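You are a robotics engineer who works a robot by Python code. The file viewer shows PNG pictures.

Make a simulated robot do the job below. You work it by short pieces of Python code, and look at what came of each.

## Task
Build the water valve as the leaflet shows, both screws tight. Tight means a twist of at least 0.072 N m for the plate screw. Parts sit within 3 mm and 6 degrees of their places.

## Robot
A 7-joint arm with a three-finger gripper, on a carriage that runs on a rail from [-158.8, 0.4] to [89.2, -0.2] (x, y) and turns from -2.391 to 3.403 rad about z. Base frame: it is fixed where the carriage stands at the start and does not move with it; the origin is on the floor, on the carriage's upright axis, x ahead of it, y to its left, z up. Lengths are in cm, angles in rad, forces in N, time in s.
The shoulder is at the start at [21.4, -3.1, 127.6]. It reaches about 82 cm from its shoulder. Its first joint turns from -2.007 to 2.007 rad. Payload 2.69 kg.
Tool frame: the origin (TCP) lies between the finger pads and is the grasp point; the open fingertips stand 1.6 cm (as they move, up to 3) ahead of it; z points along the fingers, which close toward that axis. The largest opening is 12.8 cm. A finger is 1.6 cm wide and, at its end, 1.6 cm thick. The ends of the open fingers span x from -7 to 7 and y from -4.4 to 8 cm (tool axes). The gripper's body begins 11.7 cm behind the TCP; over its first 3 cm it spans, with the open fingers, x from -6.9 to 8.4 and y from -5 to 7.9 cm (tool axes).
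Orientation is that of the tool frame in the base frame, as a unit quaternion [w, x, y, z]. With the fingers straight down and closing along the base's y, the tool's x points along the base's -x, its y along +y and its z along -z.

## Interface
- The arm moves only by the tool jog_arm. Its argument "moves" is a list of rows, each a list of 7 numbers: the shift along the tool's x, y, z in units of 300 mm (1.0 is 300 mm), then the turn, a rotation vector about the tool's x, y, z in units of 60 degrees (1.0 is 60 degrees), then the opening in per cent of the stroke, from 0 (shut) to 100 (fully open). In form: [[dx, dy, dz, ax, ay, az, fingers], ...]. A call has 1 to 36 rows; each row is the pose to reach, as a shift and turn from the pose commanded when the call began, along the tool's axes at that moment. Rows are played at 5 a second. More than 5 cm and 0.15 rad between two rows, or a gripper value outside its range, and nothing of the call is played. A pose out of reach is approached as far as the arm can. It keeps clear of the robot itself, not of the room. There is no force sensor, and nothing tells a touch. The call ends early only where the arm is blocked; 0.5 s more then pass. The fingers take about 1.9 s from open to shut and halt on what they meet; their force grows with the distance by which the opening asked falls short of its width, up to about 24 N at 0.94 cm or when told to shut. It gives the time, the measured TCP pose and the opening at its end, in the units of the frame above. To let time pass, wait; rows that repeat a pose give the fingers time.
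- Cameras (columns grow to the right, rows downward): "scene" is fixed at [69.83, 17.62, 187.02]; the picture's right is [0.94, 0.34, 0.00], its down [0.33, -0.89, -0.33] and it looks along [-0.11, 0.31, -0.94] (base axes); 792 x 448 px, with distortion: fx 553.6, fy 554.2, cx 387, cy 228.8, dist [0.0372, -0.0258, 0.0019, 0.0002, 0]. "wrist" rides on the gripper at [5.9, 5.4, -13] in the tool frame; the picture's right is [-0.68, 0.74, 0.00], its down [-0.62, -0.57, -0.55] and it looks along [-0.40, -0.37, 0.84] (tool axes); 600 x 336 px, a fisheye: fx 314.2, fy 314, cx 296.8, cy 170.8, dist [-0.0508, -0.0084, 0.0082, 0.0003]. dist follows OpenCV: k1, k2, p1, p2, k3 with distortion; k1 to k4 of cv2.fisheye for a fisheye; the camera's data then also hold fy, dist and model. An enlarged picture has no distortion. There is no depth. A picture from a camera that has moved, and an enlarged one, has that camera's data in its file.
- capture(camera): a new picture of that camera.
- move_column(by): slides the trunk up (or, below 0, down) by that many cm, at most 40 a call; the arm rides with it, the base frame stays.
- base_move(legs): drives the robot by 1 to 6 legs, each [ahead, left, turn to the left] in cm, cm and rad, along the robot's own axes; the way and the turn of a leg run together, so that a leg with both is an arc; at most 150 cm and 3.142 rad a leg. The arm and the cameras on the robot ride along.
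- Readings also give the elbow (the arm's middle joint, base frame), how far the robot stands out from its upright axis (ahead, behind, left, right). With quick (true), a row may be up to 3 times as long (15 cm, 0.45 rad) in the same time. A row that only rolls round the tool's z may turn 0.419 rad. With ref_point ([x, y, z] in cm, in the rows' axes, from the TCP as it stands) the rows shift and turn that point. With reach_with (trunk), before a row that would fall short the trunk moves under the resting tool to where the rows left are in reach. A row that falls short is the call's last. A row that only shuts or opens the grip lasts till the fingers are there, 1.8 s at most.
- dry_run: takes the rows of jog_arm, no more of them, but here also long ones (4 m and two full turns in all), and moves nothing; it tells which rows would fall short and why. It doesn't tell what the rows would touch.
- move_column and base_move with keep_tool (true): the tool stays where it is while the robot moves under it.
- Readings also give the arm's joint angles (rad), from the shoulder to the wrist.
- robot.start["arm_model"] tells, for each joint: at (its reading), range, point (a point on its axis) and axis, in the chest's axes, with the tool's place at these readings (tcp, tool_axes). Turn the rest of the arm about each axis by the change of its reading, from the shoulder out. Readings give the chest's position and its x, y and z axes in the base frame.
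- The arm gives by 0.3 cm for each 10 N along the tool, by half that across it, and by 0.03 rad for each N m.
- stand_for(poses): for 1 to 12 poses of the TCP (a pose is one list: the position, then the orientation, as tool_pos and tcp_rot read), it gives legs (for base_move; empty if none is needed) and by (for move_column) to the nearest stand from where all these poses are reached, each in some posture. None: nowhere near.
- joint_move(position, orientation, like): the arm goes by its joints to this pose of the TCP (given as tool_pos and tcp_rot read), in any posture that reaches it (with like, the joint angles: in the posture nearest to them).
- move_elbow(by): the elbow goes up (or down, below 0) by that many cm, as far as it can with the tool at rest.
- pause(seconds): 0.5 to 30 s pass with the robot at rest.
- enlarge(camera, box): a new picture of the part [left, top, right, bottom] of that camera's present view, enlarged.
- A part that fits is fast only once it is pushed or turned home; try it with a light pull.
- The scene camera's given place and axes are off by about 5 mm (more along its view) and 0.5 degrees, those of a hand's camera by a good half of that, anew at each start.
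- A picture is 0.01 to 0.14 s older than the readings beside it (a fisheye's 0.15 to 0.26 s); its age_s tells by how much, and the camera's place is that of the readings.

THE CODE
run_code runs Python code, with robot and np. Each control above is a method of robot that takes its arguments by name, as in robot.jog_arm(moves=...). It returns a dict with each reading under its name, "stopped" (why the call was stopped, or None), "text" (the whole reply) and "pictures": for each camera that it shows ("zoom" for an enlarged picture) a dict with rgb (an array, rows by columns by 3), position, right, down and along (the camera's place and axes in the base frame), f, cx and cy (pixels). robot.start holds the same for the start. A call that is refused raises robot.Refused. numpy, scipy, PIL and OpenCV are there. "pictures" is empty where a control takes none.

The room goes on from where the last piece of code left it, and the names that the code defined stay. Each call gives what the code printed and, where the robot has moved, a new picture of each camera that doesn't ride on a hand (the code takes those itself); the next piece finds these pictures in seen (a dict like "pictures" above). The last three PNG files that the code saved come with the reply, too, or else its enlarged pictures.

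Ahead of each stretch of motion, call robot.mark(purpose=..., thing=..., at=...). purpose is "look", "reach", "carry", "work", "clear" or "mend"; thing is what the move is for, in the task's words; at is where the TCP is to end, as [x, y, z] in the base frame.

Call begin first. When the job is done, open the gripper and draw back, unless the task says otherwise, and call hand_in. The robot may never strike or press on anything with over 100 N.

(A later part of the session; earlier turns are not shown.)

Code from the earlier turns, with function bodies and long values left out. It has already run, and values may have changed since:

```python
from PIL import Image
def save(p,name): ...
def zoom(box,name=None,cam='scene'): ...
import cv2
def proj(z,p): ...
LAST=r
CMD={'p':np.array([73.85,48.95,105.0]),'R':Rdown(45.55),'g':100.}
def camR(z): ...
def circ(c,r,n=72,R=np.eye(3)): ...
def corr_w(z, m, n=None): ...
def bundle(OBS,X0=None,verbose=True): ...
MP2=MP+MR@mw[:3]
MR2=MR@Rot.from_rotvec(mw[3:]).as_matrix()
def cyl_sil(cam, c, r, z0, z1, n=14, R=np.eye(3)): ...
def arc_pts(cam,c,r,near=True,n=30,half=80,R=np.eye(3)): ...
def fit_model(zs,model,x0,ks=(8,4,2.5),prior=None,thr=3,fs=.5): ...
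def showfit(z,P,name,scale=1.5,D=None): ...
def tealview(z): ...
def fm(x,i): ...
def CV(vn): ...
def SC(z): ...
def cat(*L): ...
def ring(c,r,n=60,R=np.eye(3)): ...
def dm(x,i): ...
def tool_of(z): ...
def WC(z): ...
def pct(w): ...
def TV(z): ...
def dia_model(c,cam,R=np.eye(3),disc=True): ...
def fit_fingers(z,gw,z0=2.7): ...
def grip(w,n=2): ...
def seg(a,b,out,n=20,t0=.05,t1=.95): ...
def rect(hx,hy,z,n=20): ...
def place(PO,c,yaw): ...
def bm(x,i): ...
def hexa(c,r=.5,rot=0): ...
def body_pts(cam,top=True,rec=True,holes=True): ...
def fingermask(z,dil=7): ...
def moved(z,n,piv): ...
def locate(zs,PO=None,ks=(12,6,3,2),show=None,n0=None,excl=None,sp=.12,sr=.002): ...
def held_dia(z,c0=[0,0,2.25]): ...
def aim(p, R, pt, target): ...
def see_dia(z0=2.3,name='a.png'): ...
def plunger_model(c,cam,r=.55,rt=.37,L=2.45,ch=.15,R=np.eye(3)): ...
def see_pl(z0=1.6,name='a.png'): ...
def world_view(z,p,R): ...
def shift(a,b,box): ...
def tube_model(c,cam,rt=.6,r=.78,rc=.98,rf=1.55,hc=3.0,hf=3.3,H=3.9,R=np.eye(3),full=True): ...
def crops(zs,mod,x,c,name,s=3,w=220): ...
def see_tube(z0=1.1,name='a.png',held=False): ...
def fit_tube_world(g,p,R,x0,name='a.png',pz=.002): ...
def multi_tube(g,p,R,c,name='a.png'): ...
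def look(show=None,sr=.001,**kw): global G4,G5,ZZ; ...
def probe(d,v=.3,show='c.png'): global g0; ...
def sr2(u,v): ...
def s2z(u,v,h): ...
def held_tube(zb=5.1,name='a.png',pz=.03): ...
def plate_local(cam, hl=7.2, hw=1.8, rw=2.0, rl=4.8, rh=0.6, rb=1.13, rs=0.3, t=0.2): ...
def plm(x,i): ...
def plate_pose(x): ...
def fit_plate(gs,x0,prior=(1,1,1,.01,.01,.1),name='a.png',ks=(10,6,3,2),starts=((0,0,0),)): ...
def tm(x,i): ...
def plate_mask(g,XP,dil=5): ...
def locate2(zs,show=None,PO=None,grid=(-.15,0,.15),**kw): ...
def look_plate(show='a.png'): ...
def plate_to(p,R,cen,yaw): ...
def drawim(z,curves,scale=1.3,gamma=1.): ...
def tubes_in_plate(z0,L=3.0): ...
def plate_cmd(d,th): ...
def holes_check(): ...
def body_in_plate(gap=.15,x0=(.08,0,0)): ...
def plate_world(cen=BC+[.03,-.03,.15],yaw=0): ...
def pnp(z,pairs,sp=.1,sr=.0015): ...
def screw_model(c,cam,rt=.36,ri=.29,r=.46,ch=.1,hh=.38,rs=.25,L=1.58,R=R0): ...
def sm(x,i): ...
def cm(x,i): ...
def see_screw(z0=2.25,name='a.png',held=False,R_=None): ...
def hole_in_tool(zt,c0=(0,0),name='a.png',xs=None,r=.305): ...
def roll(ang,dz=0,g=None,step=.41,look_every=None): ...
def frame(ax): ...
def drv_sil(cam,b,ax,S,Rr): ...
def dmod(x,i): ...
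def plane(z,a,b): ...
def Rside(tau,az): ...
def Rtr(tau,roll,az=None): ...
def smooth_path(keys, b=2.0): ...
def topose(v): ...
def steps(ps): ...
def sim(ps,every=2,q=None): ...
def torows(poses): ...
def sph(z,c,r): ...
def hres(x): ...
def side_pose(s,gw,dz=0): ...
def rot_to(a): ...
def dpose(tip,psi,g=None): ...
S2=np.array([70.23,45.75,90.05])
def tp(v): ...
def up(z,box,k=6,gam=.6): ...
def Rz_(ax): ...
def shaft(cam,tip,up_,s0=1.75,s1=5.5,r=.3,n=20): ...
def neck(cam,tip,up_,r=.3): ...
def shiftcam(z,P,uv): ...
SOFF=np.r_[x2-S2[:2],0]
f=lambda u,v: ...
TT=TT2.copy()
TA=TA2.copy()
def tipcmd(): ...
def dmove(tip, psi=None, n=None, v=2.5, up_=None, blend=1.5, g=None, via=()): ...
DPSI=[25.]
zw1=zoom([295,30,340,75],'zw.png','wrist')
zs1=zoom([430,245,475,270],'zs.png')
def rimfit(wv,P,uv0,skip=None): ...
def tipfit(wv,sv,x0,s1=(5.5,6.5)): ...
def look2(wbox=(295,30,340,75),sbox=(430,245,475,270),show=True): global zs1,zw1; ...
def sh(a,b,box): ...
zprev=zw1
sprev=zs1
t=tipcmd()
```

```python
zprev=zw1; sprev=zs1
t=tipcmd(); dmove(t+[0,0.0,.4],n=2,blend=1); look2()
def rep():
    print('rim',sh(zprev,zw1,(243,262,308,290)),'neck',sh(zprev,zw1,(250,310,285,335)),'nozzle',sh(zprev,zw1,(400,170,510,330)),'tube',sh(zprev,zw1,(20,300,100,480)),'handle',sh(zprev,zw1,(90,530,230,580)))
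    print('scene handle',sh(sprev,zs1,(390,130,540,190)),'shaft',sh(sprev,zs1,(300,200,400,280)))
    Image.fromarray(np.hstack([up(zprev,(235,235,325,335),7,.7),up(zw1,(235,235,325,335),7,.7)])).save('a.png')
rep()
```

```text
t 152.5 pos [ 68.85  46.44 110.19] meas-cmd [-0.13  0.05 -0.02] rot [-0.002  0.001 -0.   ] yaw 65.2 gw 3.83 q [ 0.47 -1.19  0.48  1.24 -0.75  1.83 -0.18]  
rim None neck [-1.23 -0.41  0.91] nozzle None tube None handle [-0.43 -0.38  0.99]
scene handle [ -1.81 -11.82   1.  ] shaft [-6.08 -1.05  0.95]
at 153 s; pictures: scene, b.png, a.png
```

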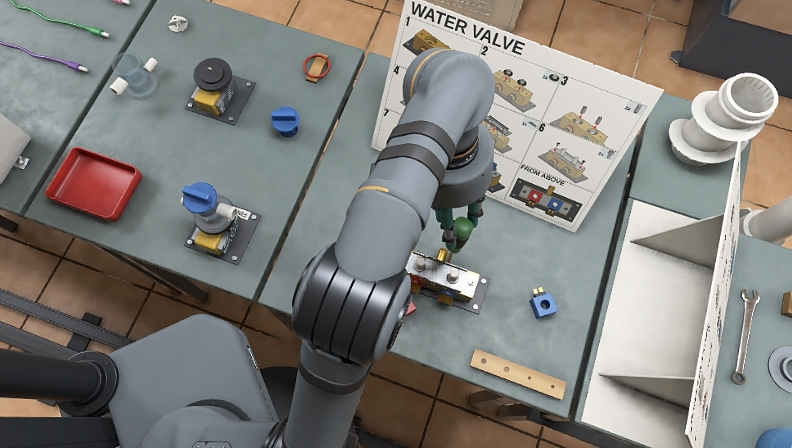

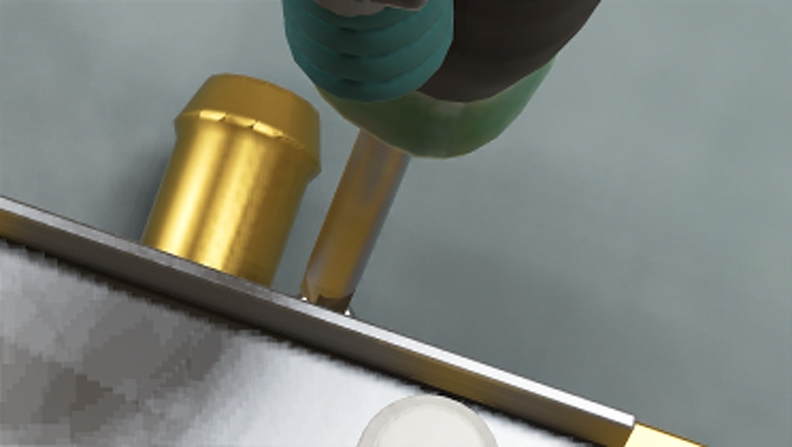

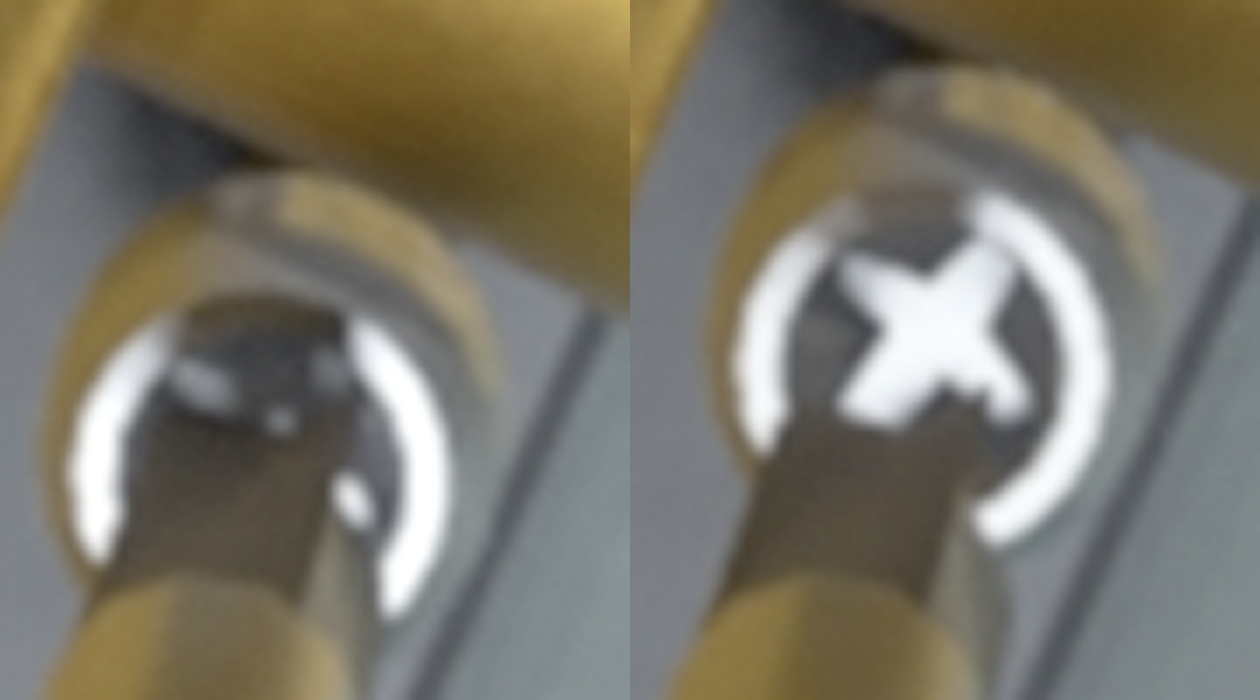

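```python
def relfit(z,uv0,P=None,show=None):
    # tip against the screw's rim, in the hand camera only
    P=S2 if P is None else P
    wv,res=rimfit(WC(z),P,uv0); Rw=camR(wv)@MR2.T; pw=wv['position']-Rw@MP2; t0=pw+Rw@TT; u=-Rw@TA
    def m(x,i): return cat(shaft(wv['position'],x[:3],u,1.75,4.5),neck(wv['position'],x[:3],u),neck(wv['position'],x[:3],u))
    x,sd,r2,D=fit_model([wv],lambda x,i:m(np.r_[x,t0[2]],i),t0[:2],ks=(5,3,2)); t=np.r_[x,t0[2]]
    d=t-wv['position']; d/=-d[2]; 
    print('tip (depth by arm)',(t-P).round(3),'| if centred in x:',(t+d*(P[0]-t[0])/d[0]-P).round(3),res,r2)
    if show: Image.fromarray(drawim(wv,[m(t,0)[0],circ(P,.365,30),circ(P,.286,30),t[None]],6,.7)[1350:2250,1250:2150]).save(show)
    return wv,t
relfit(zprev,(272,302),show='a.png'); relfit(zw1,(276.5,287),show='b.png');
```

```text
tip (depth by arm) [-0.079  0.013  0.071] | if centred in x: [ 0.     0.022 -0.159] 0.2164342963881578 0.3644412052238688
tip (depth by arm) [0.008 0.019 0.474] | if centred in x: [0.    0.018 0.497] 0.1951410150534728 0.34098198488170484
at 153 s; pictures: a.png, b.png
```

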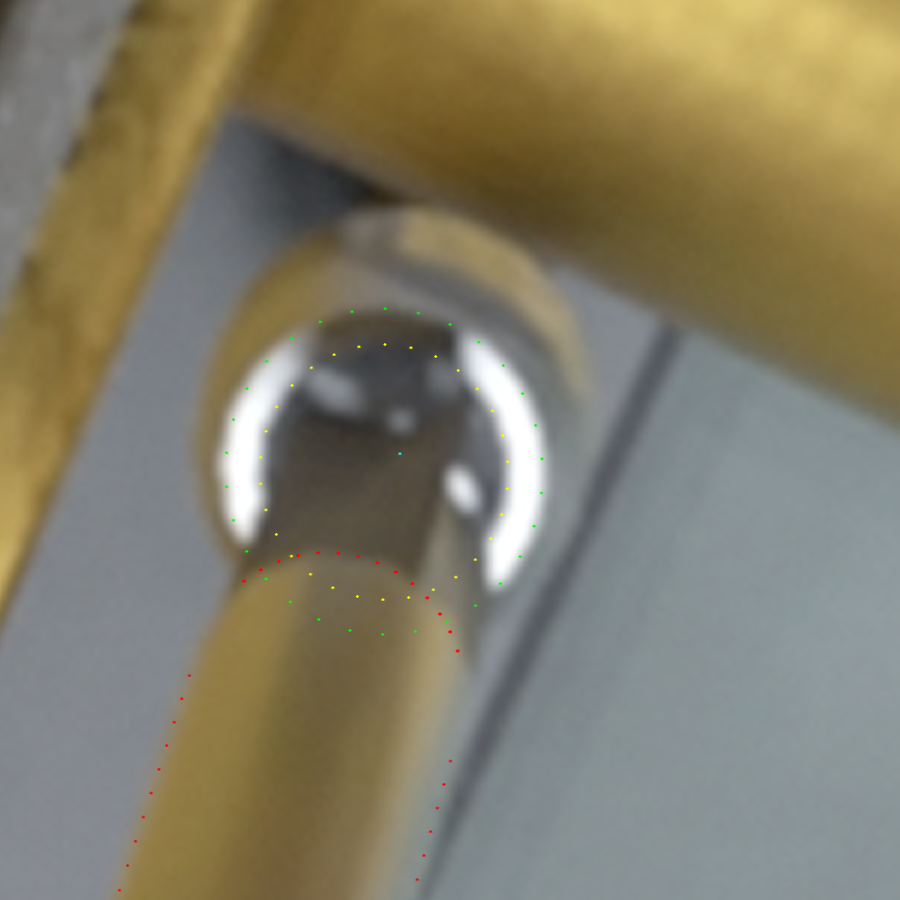

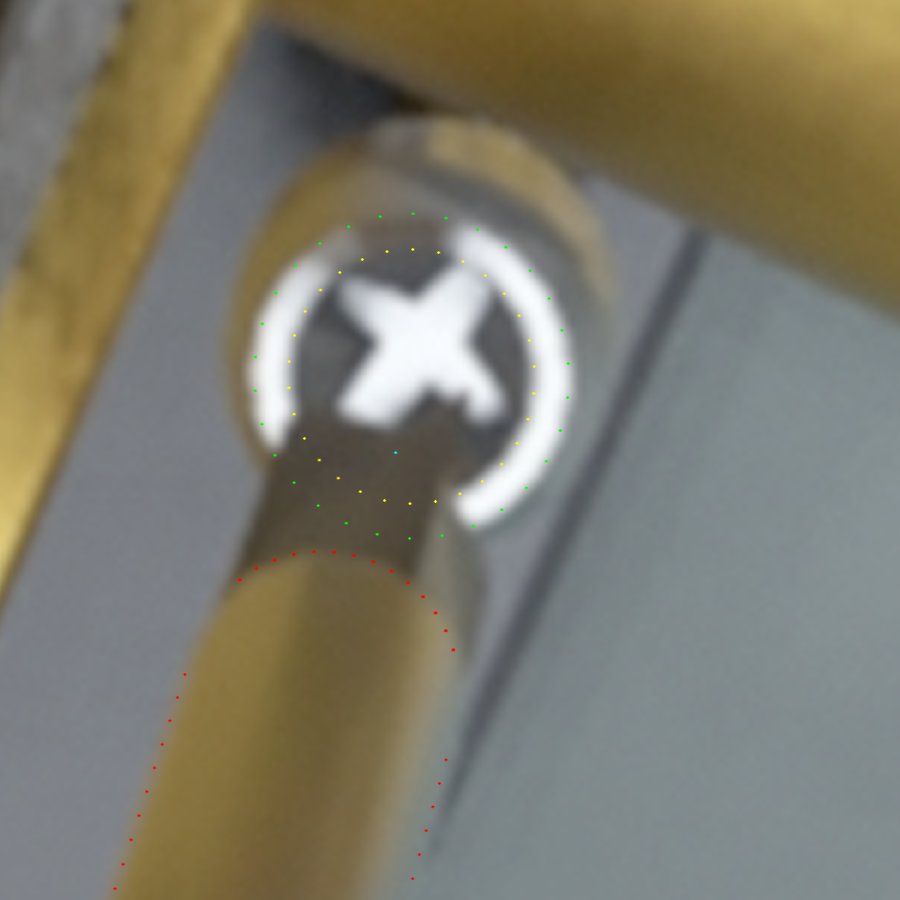

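```python
import time
zprev=zw1; sprev=zs1
time.sleep(.5); look2(); rep(); print(zprev.get('age_s'),zw1.get('age_s'), zw1['position'],zprev['position'])
wv,t=relfit(zw1,(276.5,287))
sv=SC(zs1); sv=dict(sv,position=sv['position']-SOFF)
x,res,m=tipfit(wv,sv,np.r_[t,0,0]); print(x[:3]-S2,x[3:],res,'cmd',tipcmd()-S2)
```

```text
rim [-0.24  5.28  0.94] neck [-0.38 -0.34  0.97] nozzle [-0.66  6.38  1.  ] tube [0.21 5.4  1.  ] handle [ 2.15 -0.66  0.98]
scene handle [-0.36  0.08  1.  ] shaft [ 0.14 -1.53  1.  ]
0.187 0.187 [ 59.52  44.62 121.88] [ 59.52  44.61 121.9 ]
tip (depth by arm) [0.028 0.009 0.456] | if centred in x: [0.    0.006 0.537] 0.4632405121556499 0.3996957057129174
[-0.068  0.02   0.702] [ 0.002 -0.002] 0.432454745185255 cmd [0.023 0.042 0.648]
at 155 s; pictures: b.png, a.png
```

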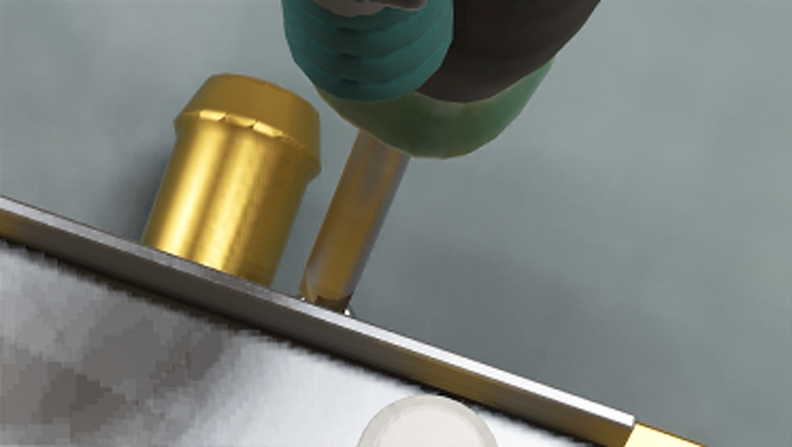

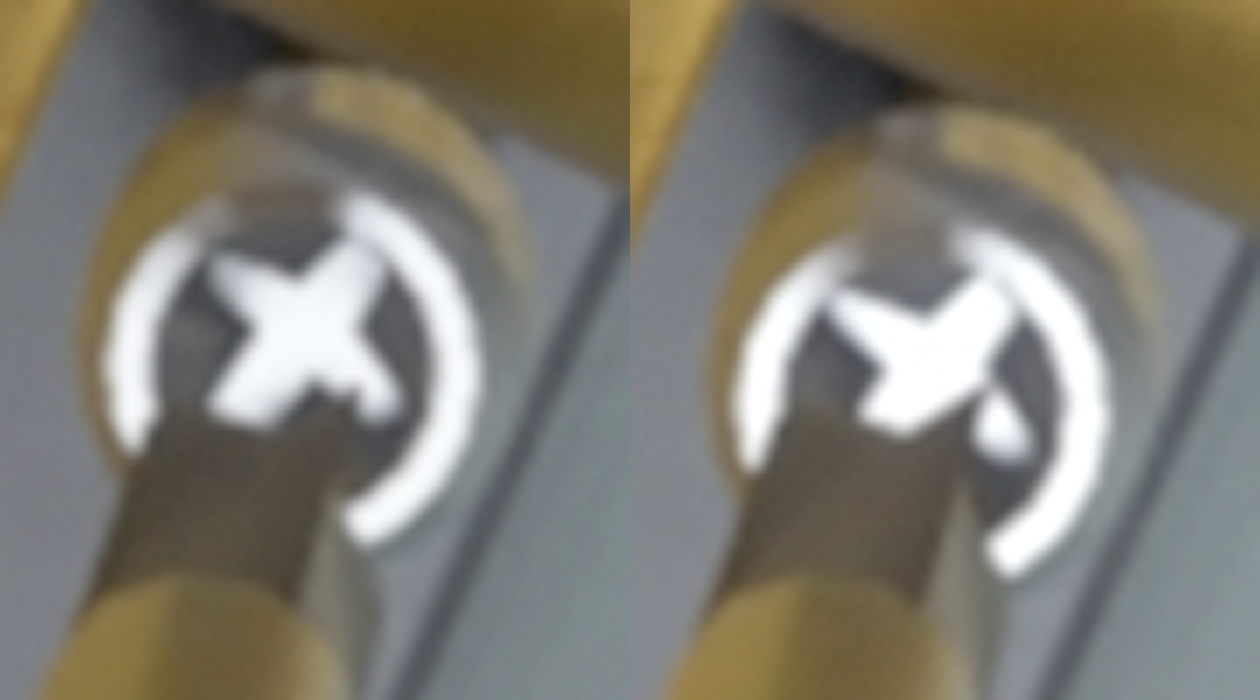

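```python
wv,t=relfit(zw1,(276.3,292.5),show='a.png')
x,res,m=tipfit(wv,sv,np.r_[t,0,0]); print(x[:3]-S2,x[3:],res,'cmd',tipcmd()-S2)
def look2(wbox=(295,30,340,75),sbox=(430,245,475,270),show=True):
    global zw1,zs1,zprev,sprev
    zprev=zw1; sprev=zs1; time.sleep(.7)
    zs1=zoom(list(sbox),None); zw1=zoom(list(wbox),None,'wrist')
    if show:
        Image.fromarray(np.hstack([up(zprev,(215,215,345,365),5,.7),up(zw1,(215,215,345,365),5,.7)])).save('a.png'); save(zs1,'b.png')
print(list(zw1.keys()))
```

```text
tip (depth by arm) [-0.044 -0.014  0.433] | if centred in x: [ 0.    -0.009  0.304] 0.19507071221641803 0.39969570449895303
[-0.072 -0.001  0.478] [ 0.004 -0.001] 0.39241376562224317 cmd [0.023 0.042 0.648]
['position', 'right', 'down', 'along', 'f', 'cx', 'cy', 'age_s', 'rgb']
at 155 s; pictures: a.png
```

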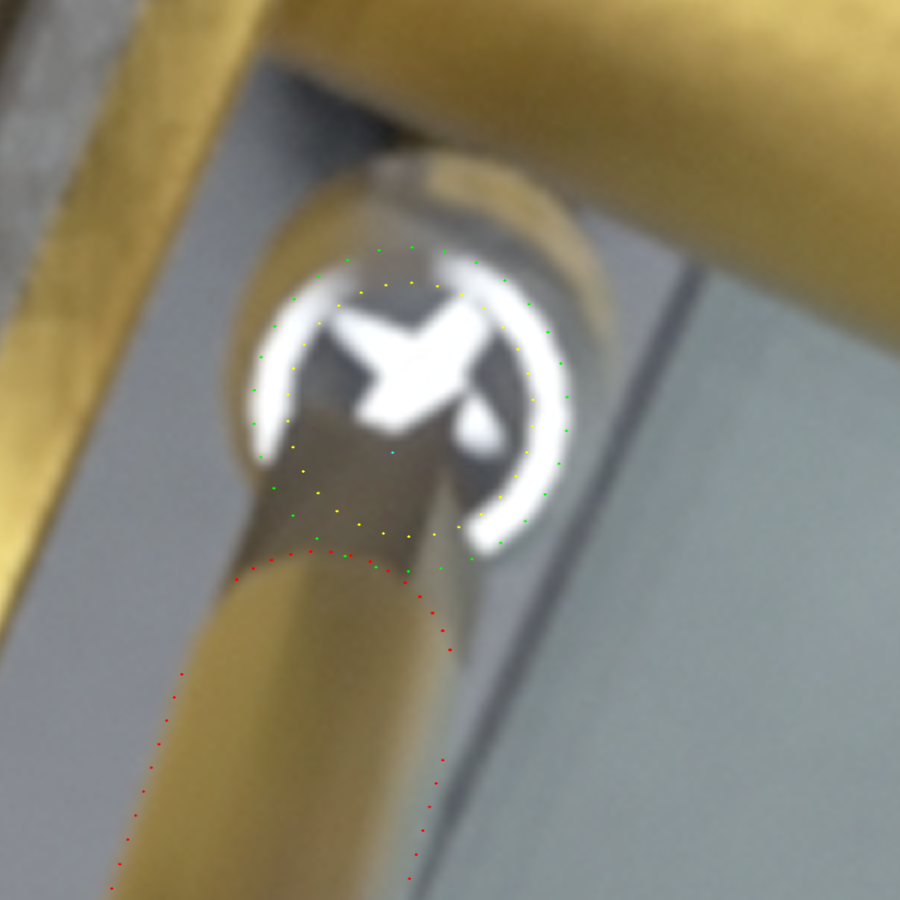

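```python
robot.mark(purpose='work',thing='second screw (slide it out of the corner with the screwdriver tip)',at=[float(a) for a in CMD['p']+[2.5,0,-.62]])
t=tipcmd(); dmove(t+[0.01,0.0,-.62],n=4,blend=2); look2()
def autorim(z,P,uv0,rng=9):
    best=None
    for du in np.arange(-rng,rng+1,3):
        for dv in np.arange(-rng,rng+1,3):
            wv=shiftcam(WC(z),P,(uv0[0]+du,uv0[1]+dv))
            def val(r):
                uv=proj(wv,arc_pts(wv['position'],P,r,near=True,half=115,n=40)[0]).astype(np.float32)
                return cv2.remap(z['rgb'].mean(2).astype(np.float32),uv[:,0:1],uv[:,1:2],cv2.INTER_LINEAR).mean()
            s=2*val(.325)-val(.24)-val(.41)
            if best is None or s>best[0]: best=(s,(uv0[0]+du,uv0[1]+dv))
    return best[1]
uv=autorim(zw1,S2,(273,305)); print(uv); wv,t=relfit(zw1,uv,show='c.png')
sv=SC(zs1); sv=dict(sv,position=sv['position']-SOFF)
x,res,m=tipfit(wv,sv,np.r_[t,0,0]); print(x[:3]-S2,x[3:],res,'cmd',tipcmd()-S2)
```

```text
t 155.8 pos [ 68.98  46.4  109.66] meas-cmd [-0.01  0.01  0.07] rot [-0.002  0.001 -0.   ] yaw 65.2 gw 3.83 q [ 0.52 -1.25  0.51  1.21 -0.75  1.83 -0.18]  
(np.int64(276), np.int64(305))
tip (depth by arm) [-0.047 -0.042 -0.073] | if centred in x: [ 0.    -0.036 -0.211] 0.21436575862181748 0.49562149226691443
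[-0.058 -0.062 -0.074] [0.007 0.   ] 0.3298812416335065 cmd [0.033 0.042 0.028]
at 157 s; pictures: scene, a.png, b.png, c.png
```

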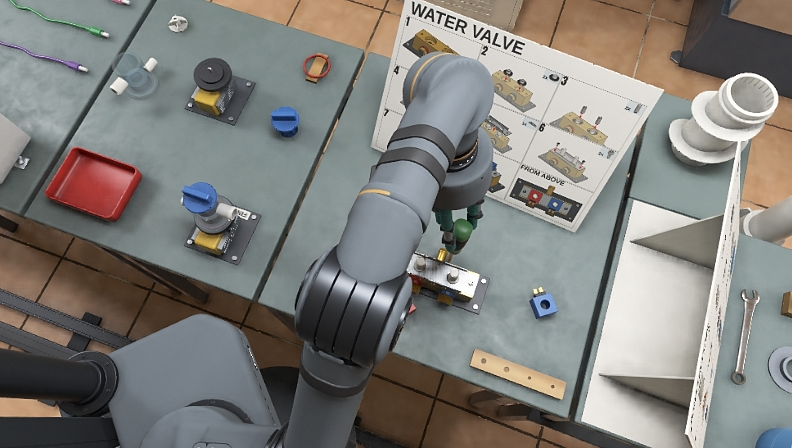

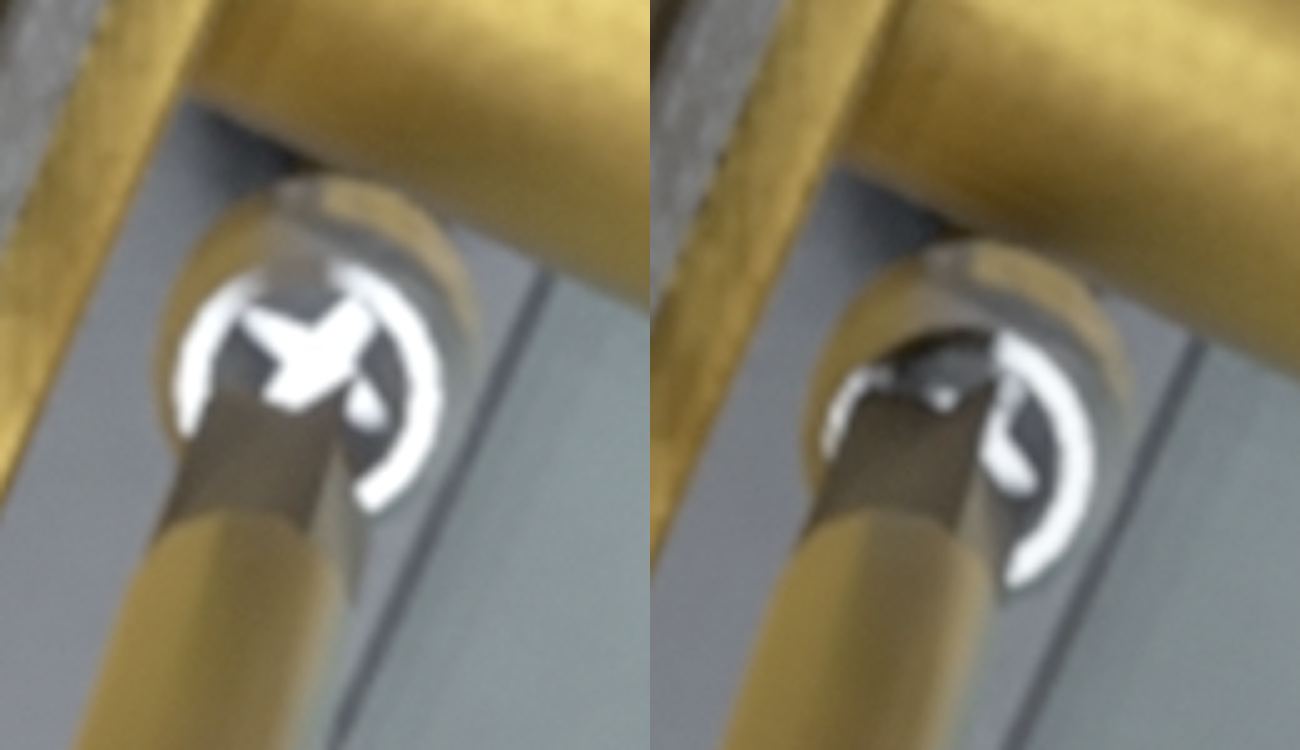

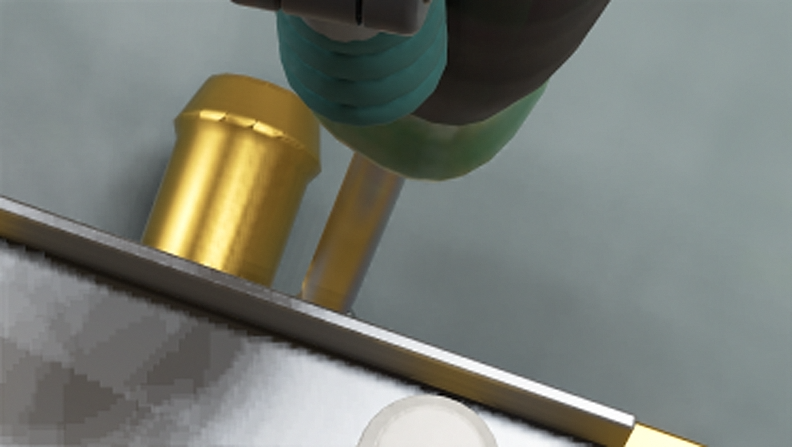

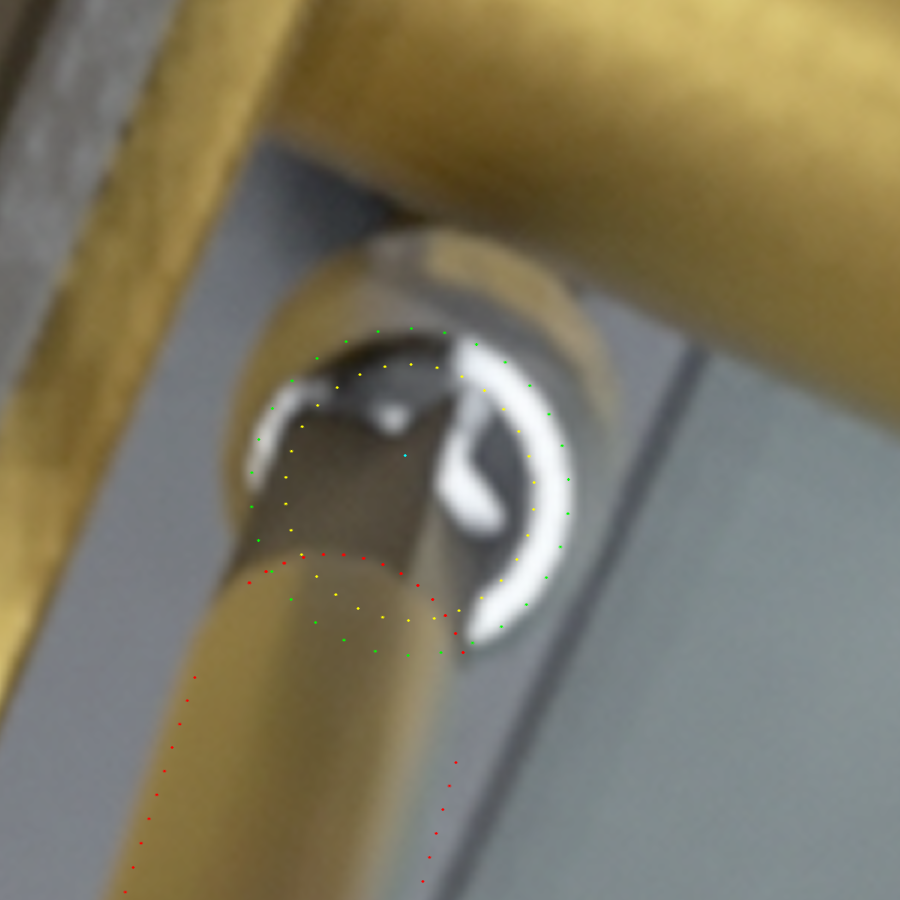

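```python
def relfit(z,uv0,P=None,show=None):
    P=S2 if P is None else P
    wv,res=rimfit(WC(z),P,uv0); Rw=camR(wv)@MR2.T; pw=wv['position']-Rw@MP2; t0=pw+Rw@TT; u=-Rw@TA
    def m(x,i): return cat(shaft(wv['position'],x[:3],u,1.75,4.5),neck(wv['position'],x[:3],u),neck(wv['position'],x[:3],u))
    best=None
    for dy in (-.06,-.03,0,.03):
        x,sd,r2,D=fit_model([wv],lambda x,i:m(np.r_[x,t0[2]],i),t0[:2]+[0,dy],ks=(3,2))
        if best is None or r2<best[1]: best=(x,r2)
    t=np.r_[best[0],t0[2]]; d=t-wv['position']; d/=-d[2]
    print('tip (depth by arm)',(t-P).round(3),'| if centred in x:',(t+d*(P[0]-t[0])/d[0]-P).round(3),round(res,2),round(best[1],2))
    if show: Image.fromarray(drawim(wv,[m(t,0)[0],circ(P,.365,30),circ(P,.286,30),t[None]],6,.7)[1350:2250,1250:2150]).save(show)
    return wv,t
t=tipcmd(); g=CMD['g']
dmove(t+[0.30,0.07,-.09],n=5,blend=1.5,via=[(2,np.r_[t+[.05,.07,-.09],DPSI[0],0,0,0,g])]); look2()
uv=autorim(zw1,S2,(273,303)); print(uv); wv,t=relfit(zw1,uv,show='c.png')
print('nozzle',shift(zprev,zw1,(400,170,510,330)),'scene',shift(sprev,zs1,(390,130,540,190)))
```

```text
t 160.4 pos [ 69.2   46.56 109.5 ] meas-cmd [-0.09  0.1  -0.  ] rot [-0.002  0.001 -0.   ] yaw 65.2 gw 3.83 q [ 0.52 -1.24  0.51  1.21 -0.75  1.82 -0.18]  
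(np.int64(273), np.int64(306))
tip (depth by arm) [-0.009 -0.021 -0.266] | if centred in x: [ 0.    -0.02  -0.291] 0.32 0.18
nozzle (array([  1.06, -24.28]), 0.996) scene (array([31.67,  0.21]), 0.997)
at 161 s; pictures: scene, a.png, b.png, c.png
```

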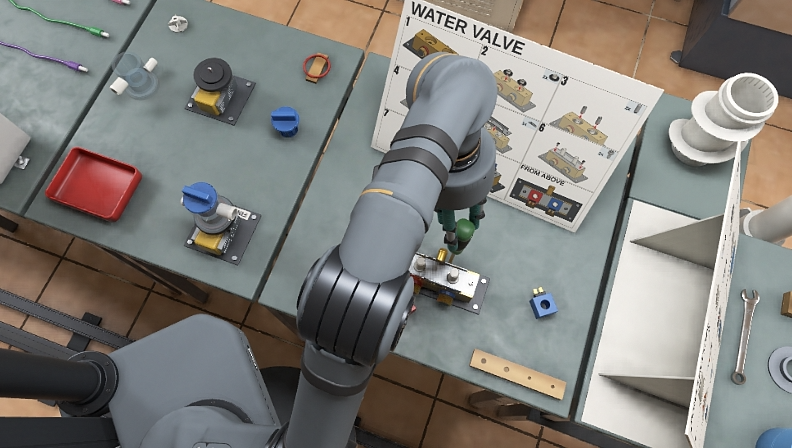

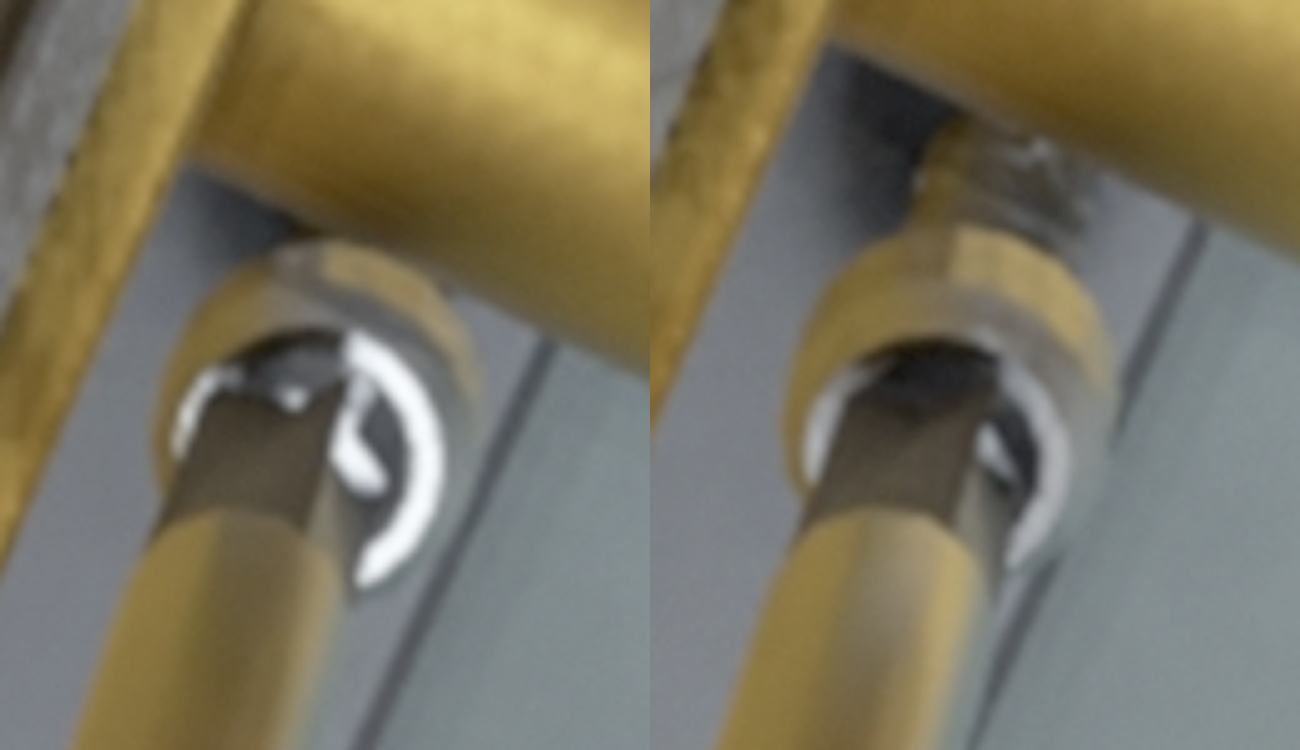

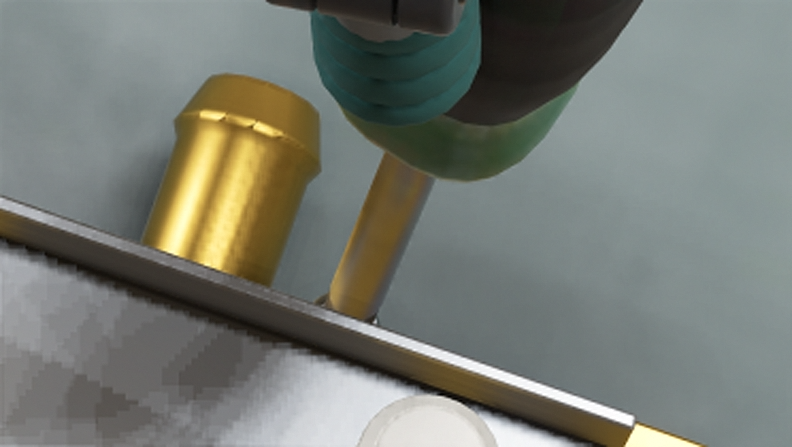

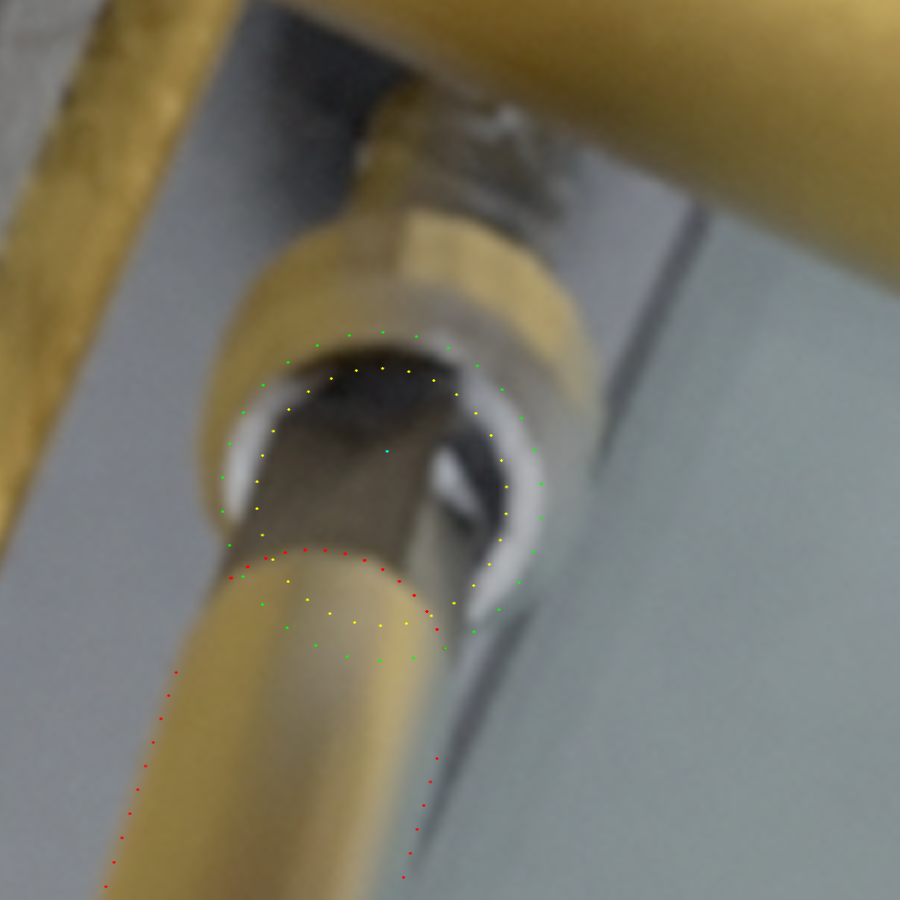

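```python
def lean(z,uv,t0=(0,0),show='c.png',base=False,P=None):
    P=S2 if P is None else P
    wv=shiftcam(WC(z),P,uv); cam=wv['position']
    def m(x,i):
        c=np.r_[x[:2],P[2]]; F=Rz_([x[2],x[3],1]); ax=-F[:,2]
        L=[arc_pts(cam,c,.365,near=True,half=115,n=30,R=F),arc_pts(cam,c,.286,near=True,half=115,n=30,R=F),arc_pts(cam,c+ax*.4,.45,near=True,half=80,n=50,R=F)]
        if base: L+= [arc_pts(cam,c+ax*1.42,.25,near=True,half=75,n=30,R=F)]
        return cat(*L)
    best=None
    for a in (-.1,0,.1):
        x,sd,res,D=fit_model([wv],m,[P[0],P[1],t0[0]+a,t0[1]],ks=(4,2.5,2),prior=[1,1,1,1])
        if best is None or res<best[1]: best=(x,res)
    x=best[0]; print('lean deg',np.degrees(np.arctan(x[2:])).round(1),'res',round(best[1],2))
    c=np.r_[x[:2],P[2]]; F=Rz_([x[2],x[3],1])
    if show: Image.fromarray(drawim(wv,[m(x,0)[0],circ(c-F[:,2]*1.42,.25,30,R=F)],6,.7)[1200:2100,1250:2150]).save(show)
    return x,wv
lean(zprev,(276,305),show='b.png'); lean(zw1,(273,306),(.2,0));
```

```text
lean deg [0.3 0.1] res 0.16
lean deg [11.6  2.5] res 0.21
at 161 s; pictures: b.png, c.png
```

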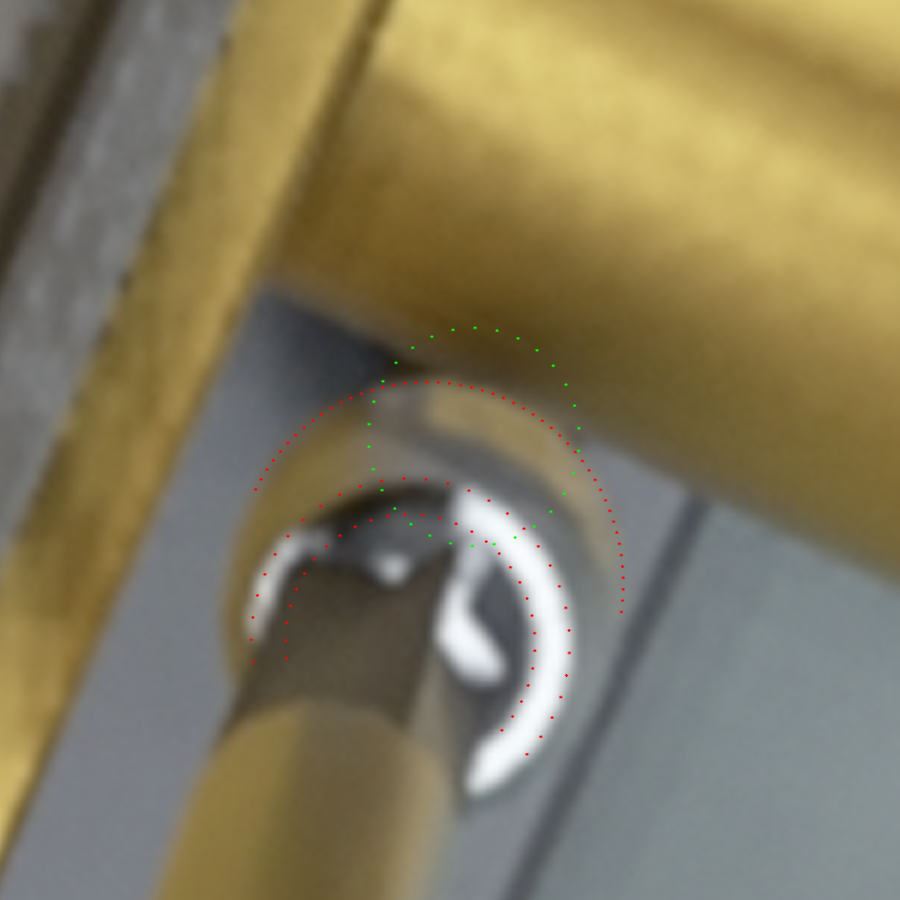

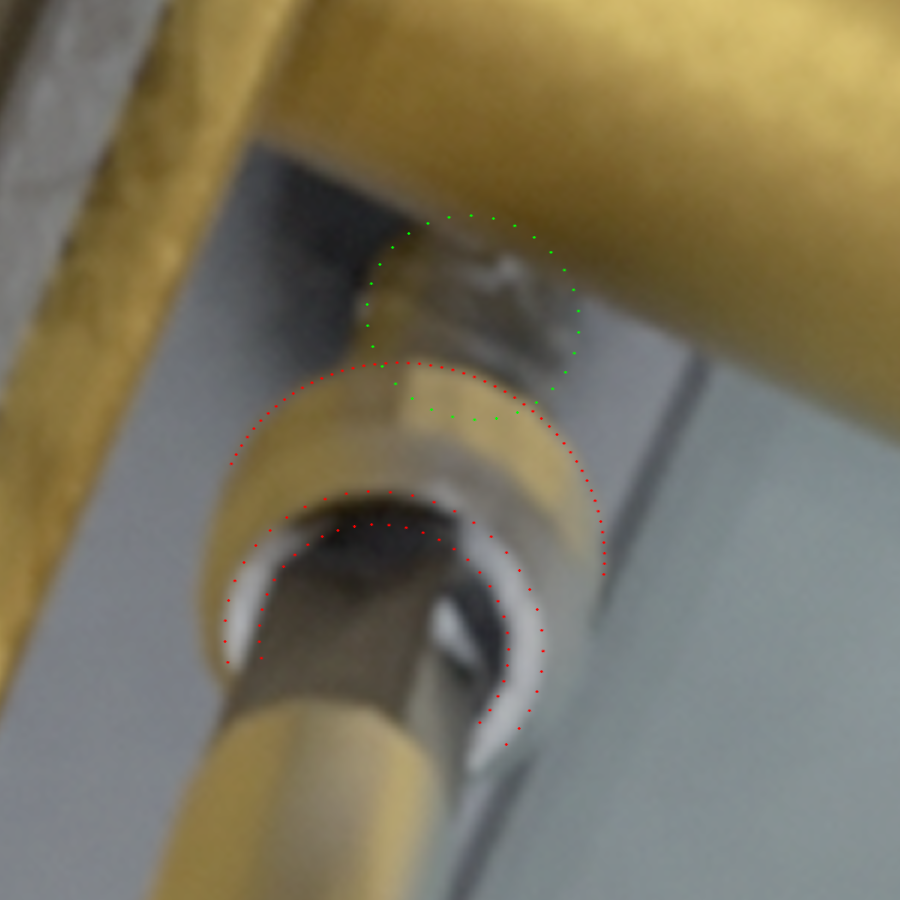

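```python
t=tipcmd(); dmove(t+[0.2,0.0,0],n=3,blend=1.5); look2()
uv=autorim(zw1,S2,(273,306),6); print(uv); wv,t=relfit(zw1,uv); xl,_=lean(zw1,uv,(.25,0.04))
print('nozzle',shift(zprev,zw1,(400,170,510,300)),'scene',shift(sprev,zs1,(420,130,570,190)))
```

```text
t 164.3 pos [ 69.51  46.51 109.52] meas-cmd [0.02 0.05 0.02] rot [-0.003  0.002 -0.   ] yaw 65.2 gw 3.83 q [ 0.52 -1.23  0.52  1.2  -0.75  1.82 -0.18]  
(np.int64(270), np.int64(306))
tip (depth by arm) [ 0.059  0.008 -0.414] | if centred in x: [ 0.     0.001 -0.24 ] 0.43 0.2
lean deg [18.4  1.4] res 0.19
nozzle (array([  8.71, -15.97]), 0.994) scene (array([20.81,  8.9 ]), 0.997)
at 165 s; pictures: scene, a.png, b.png, c.png
```

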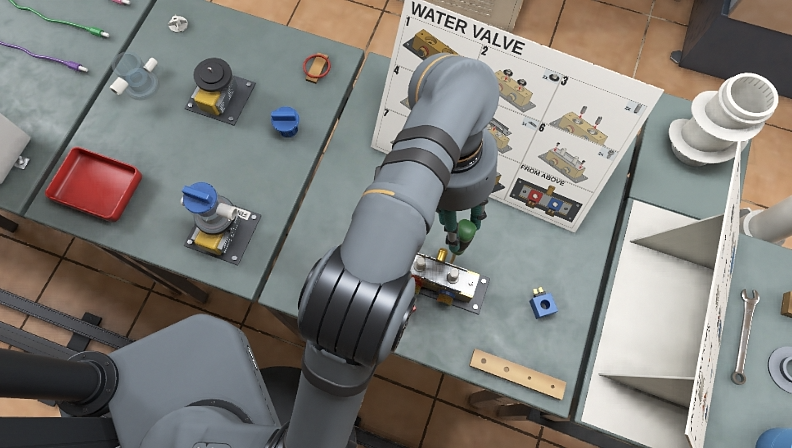

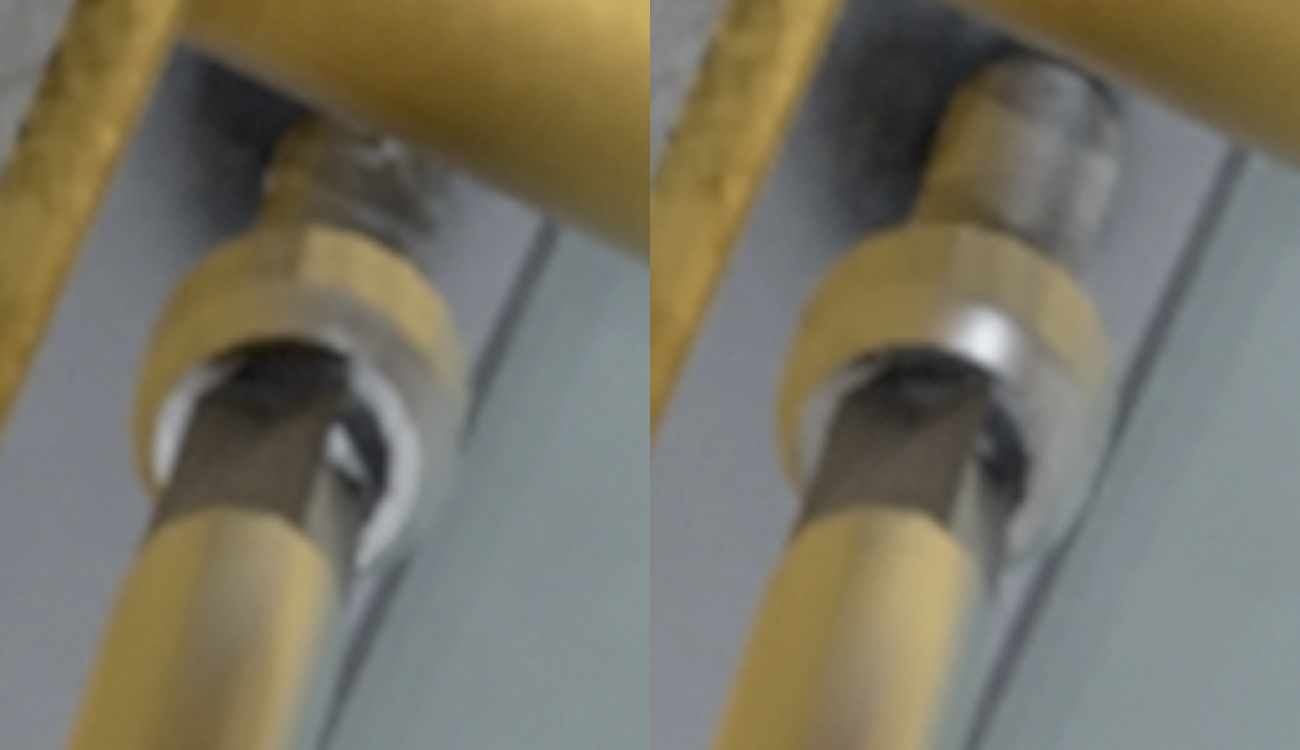

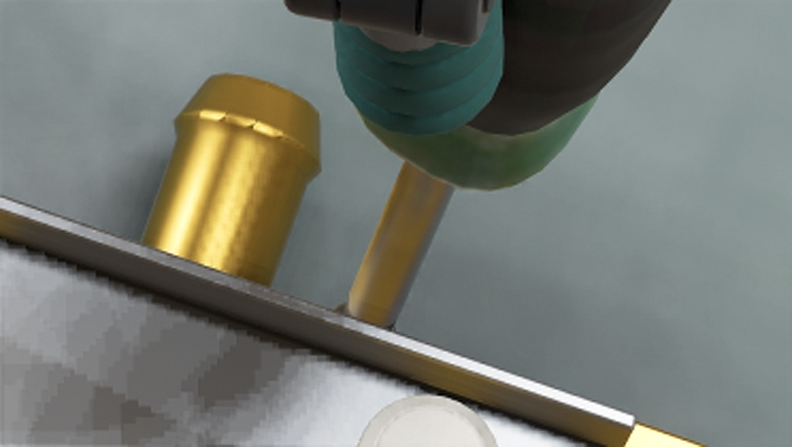

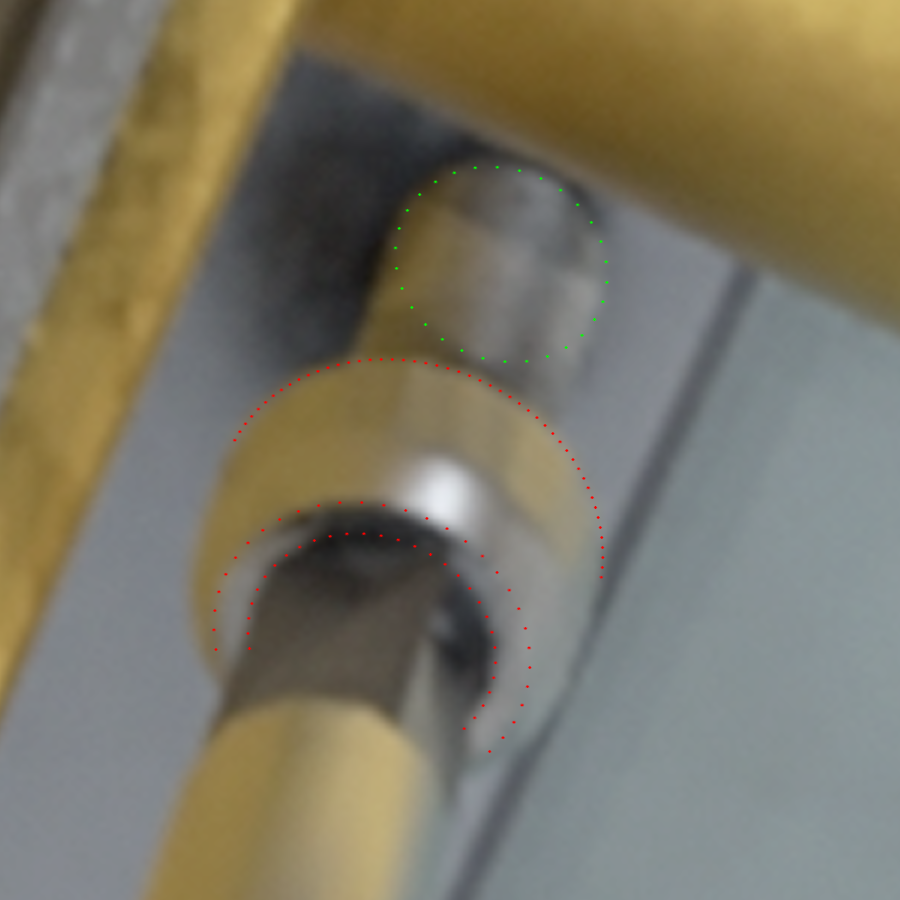

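```python
t=tipcmd(); dmove(t+[0.15,0.0,0],n=2,blend=1.5); look2()
xl,_=lean(zw1,(270,306),(.33,0.02),base=True)
print('nozzle',shift(zprev,zw1,(400,170,510,300)),'scene',shift(sprev,zs1,(440,140,590,200)),'head',shift(zprev,zw1,(240,255,310,290)),'foot',shift(zprev,zw1,(272,228,305,255)))
```

```text
t 167.9 pos [ 69.53  46.42 109.46] meas-cmd [-0.11 -0.04 -0.04] rot [-0.002  0.003 -0.   ] yaw 65.2 gw 3.83 q [ 0.52 -1.23  0.52  1.21 -0.74  1.82 -0.19]  
lean deg [18.4  1.3] res 0.18
nozzle (array([ 7.29, -7.03]), 0.993) scene (array([9.51, 8.77]), 0.997) head (array([-0.15, -1.03]), 0.988) foot (array([-0.27, -0.99]), 0.933)
at 169 s; pictures: scene, a.png, b.png, c.png
```

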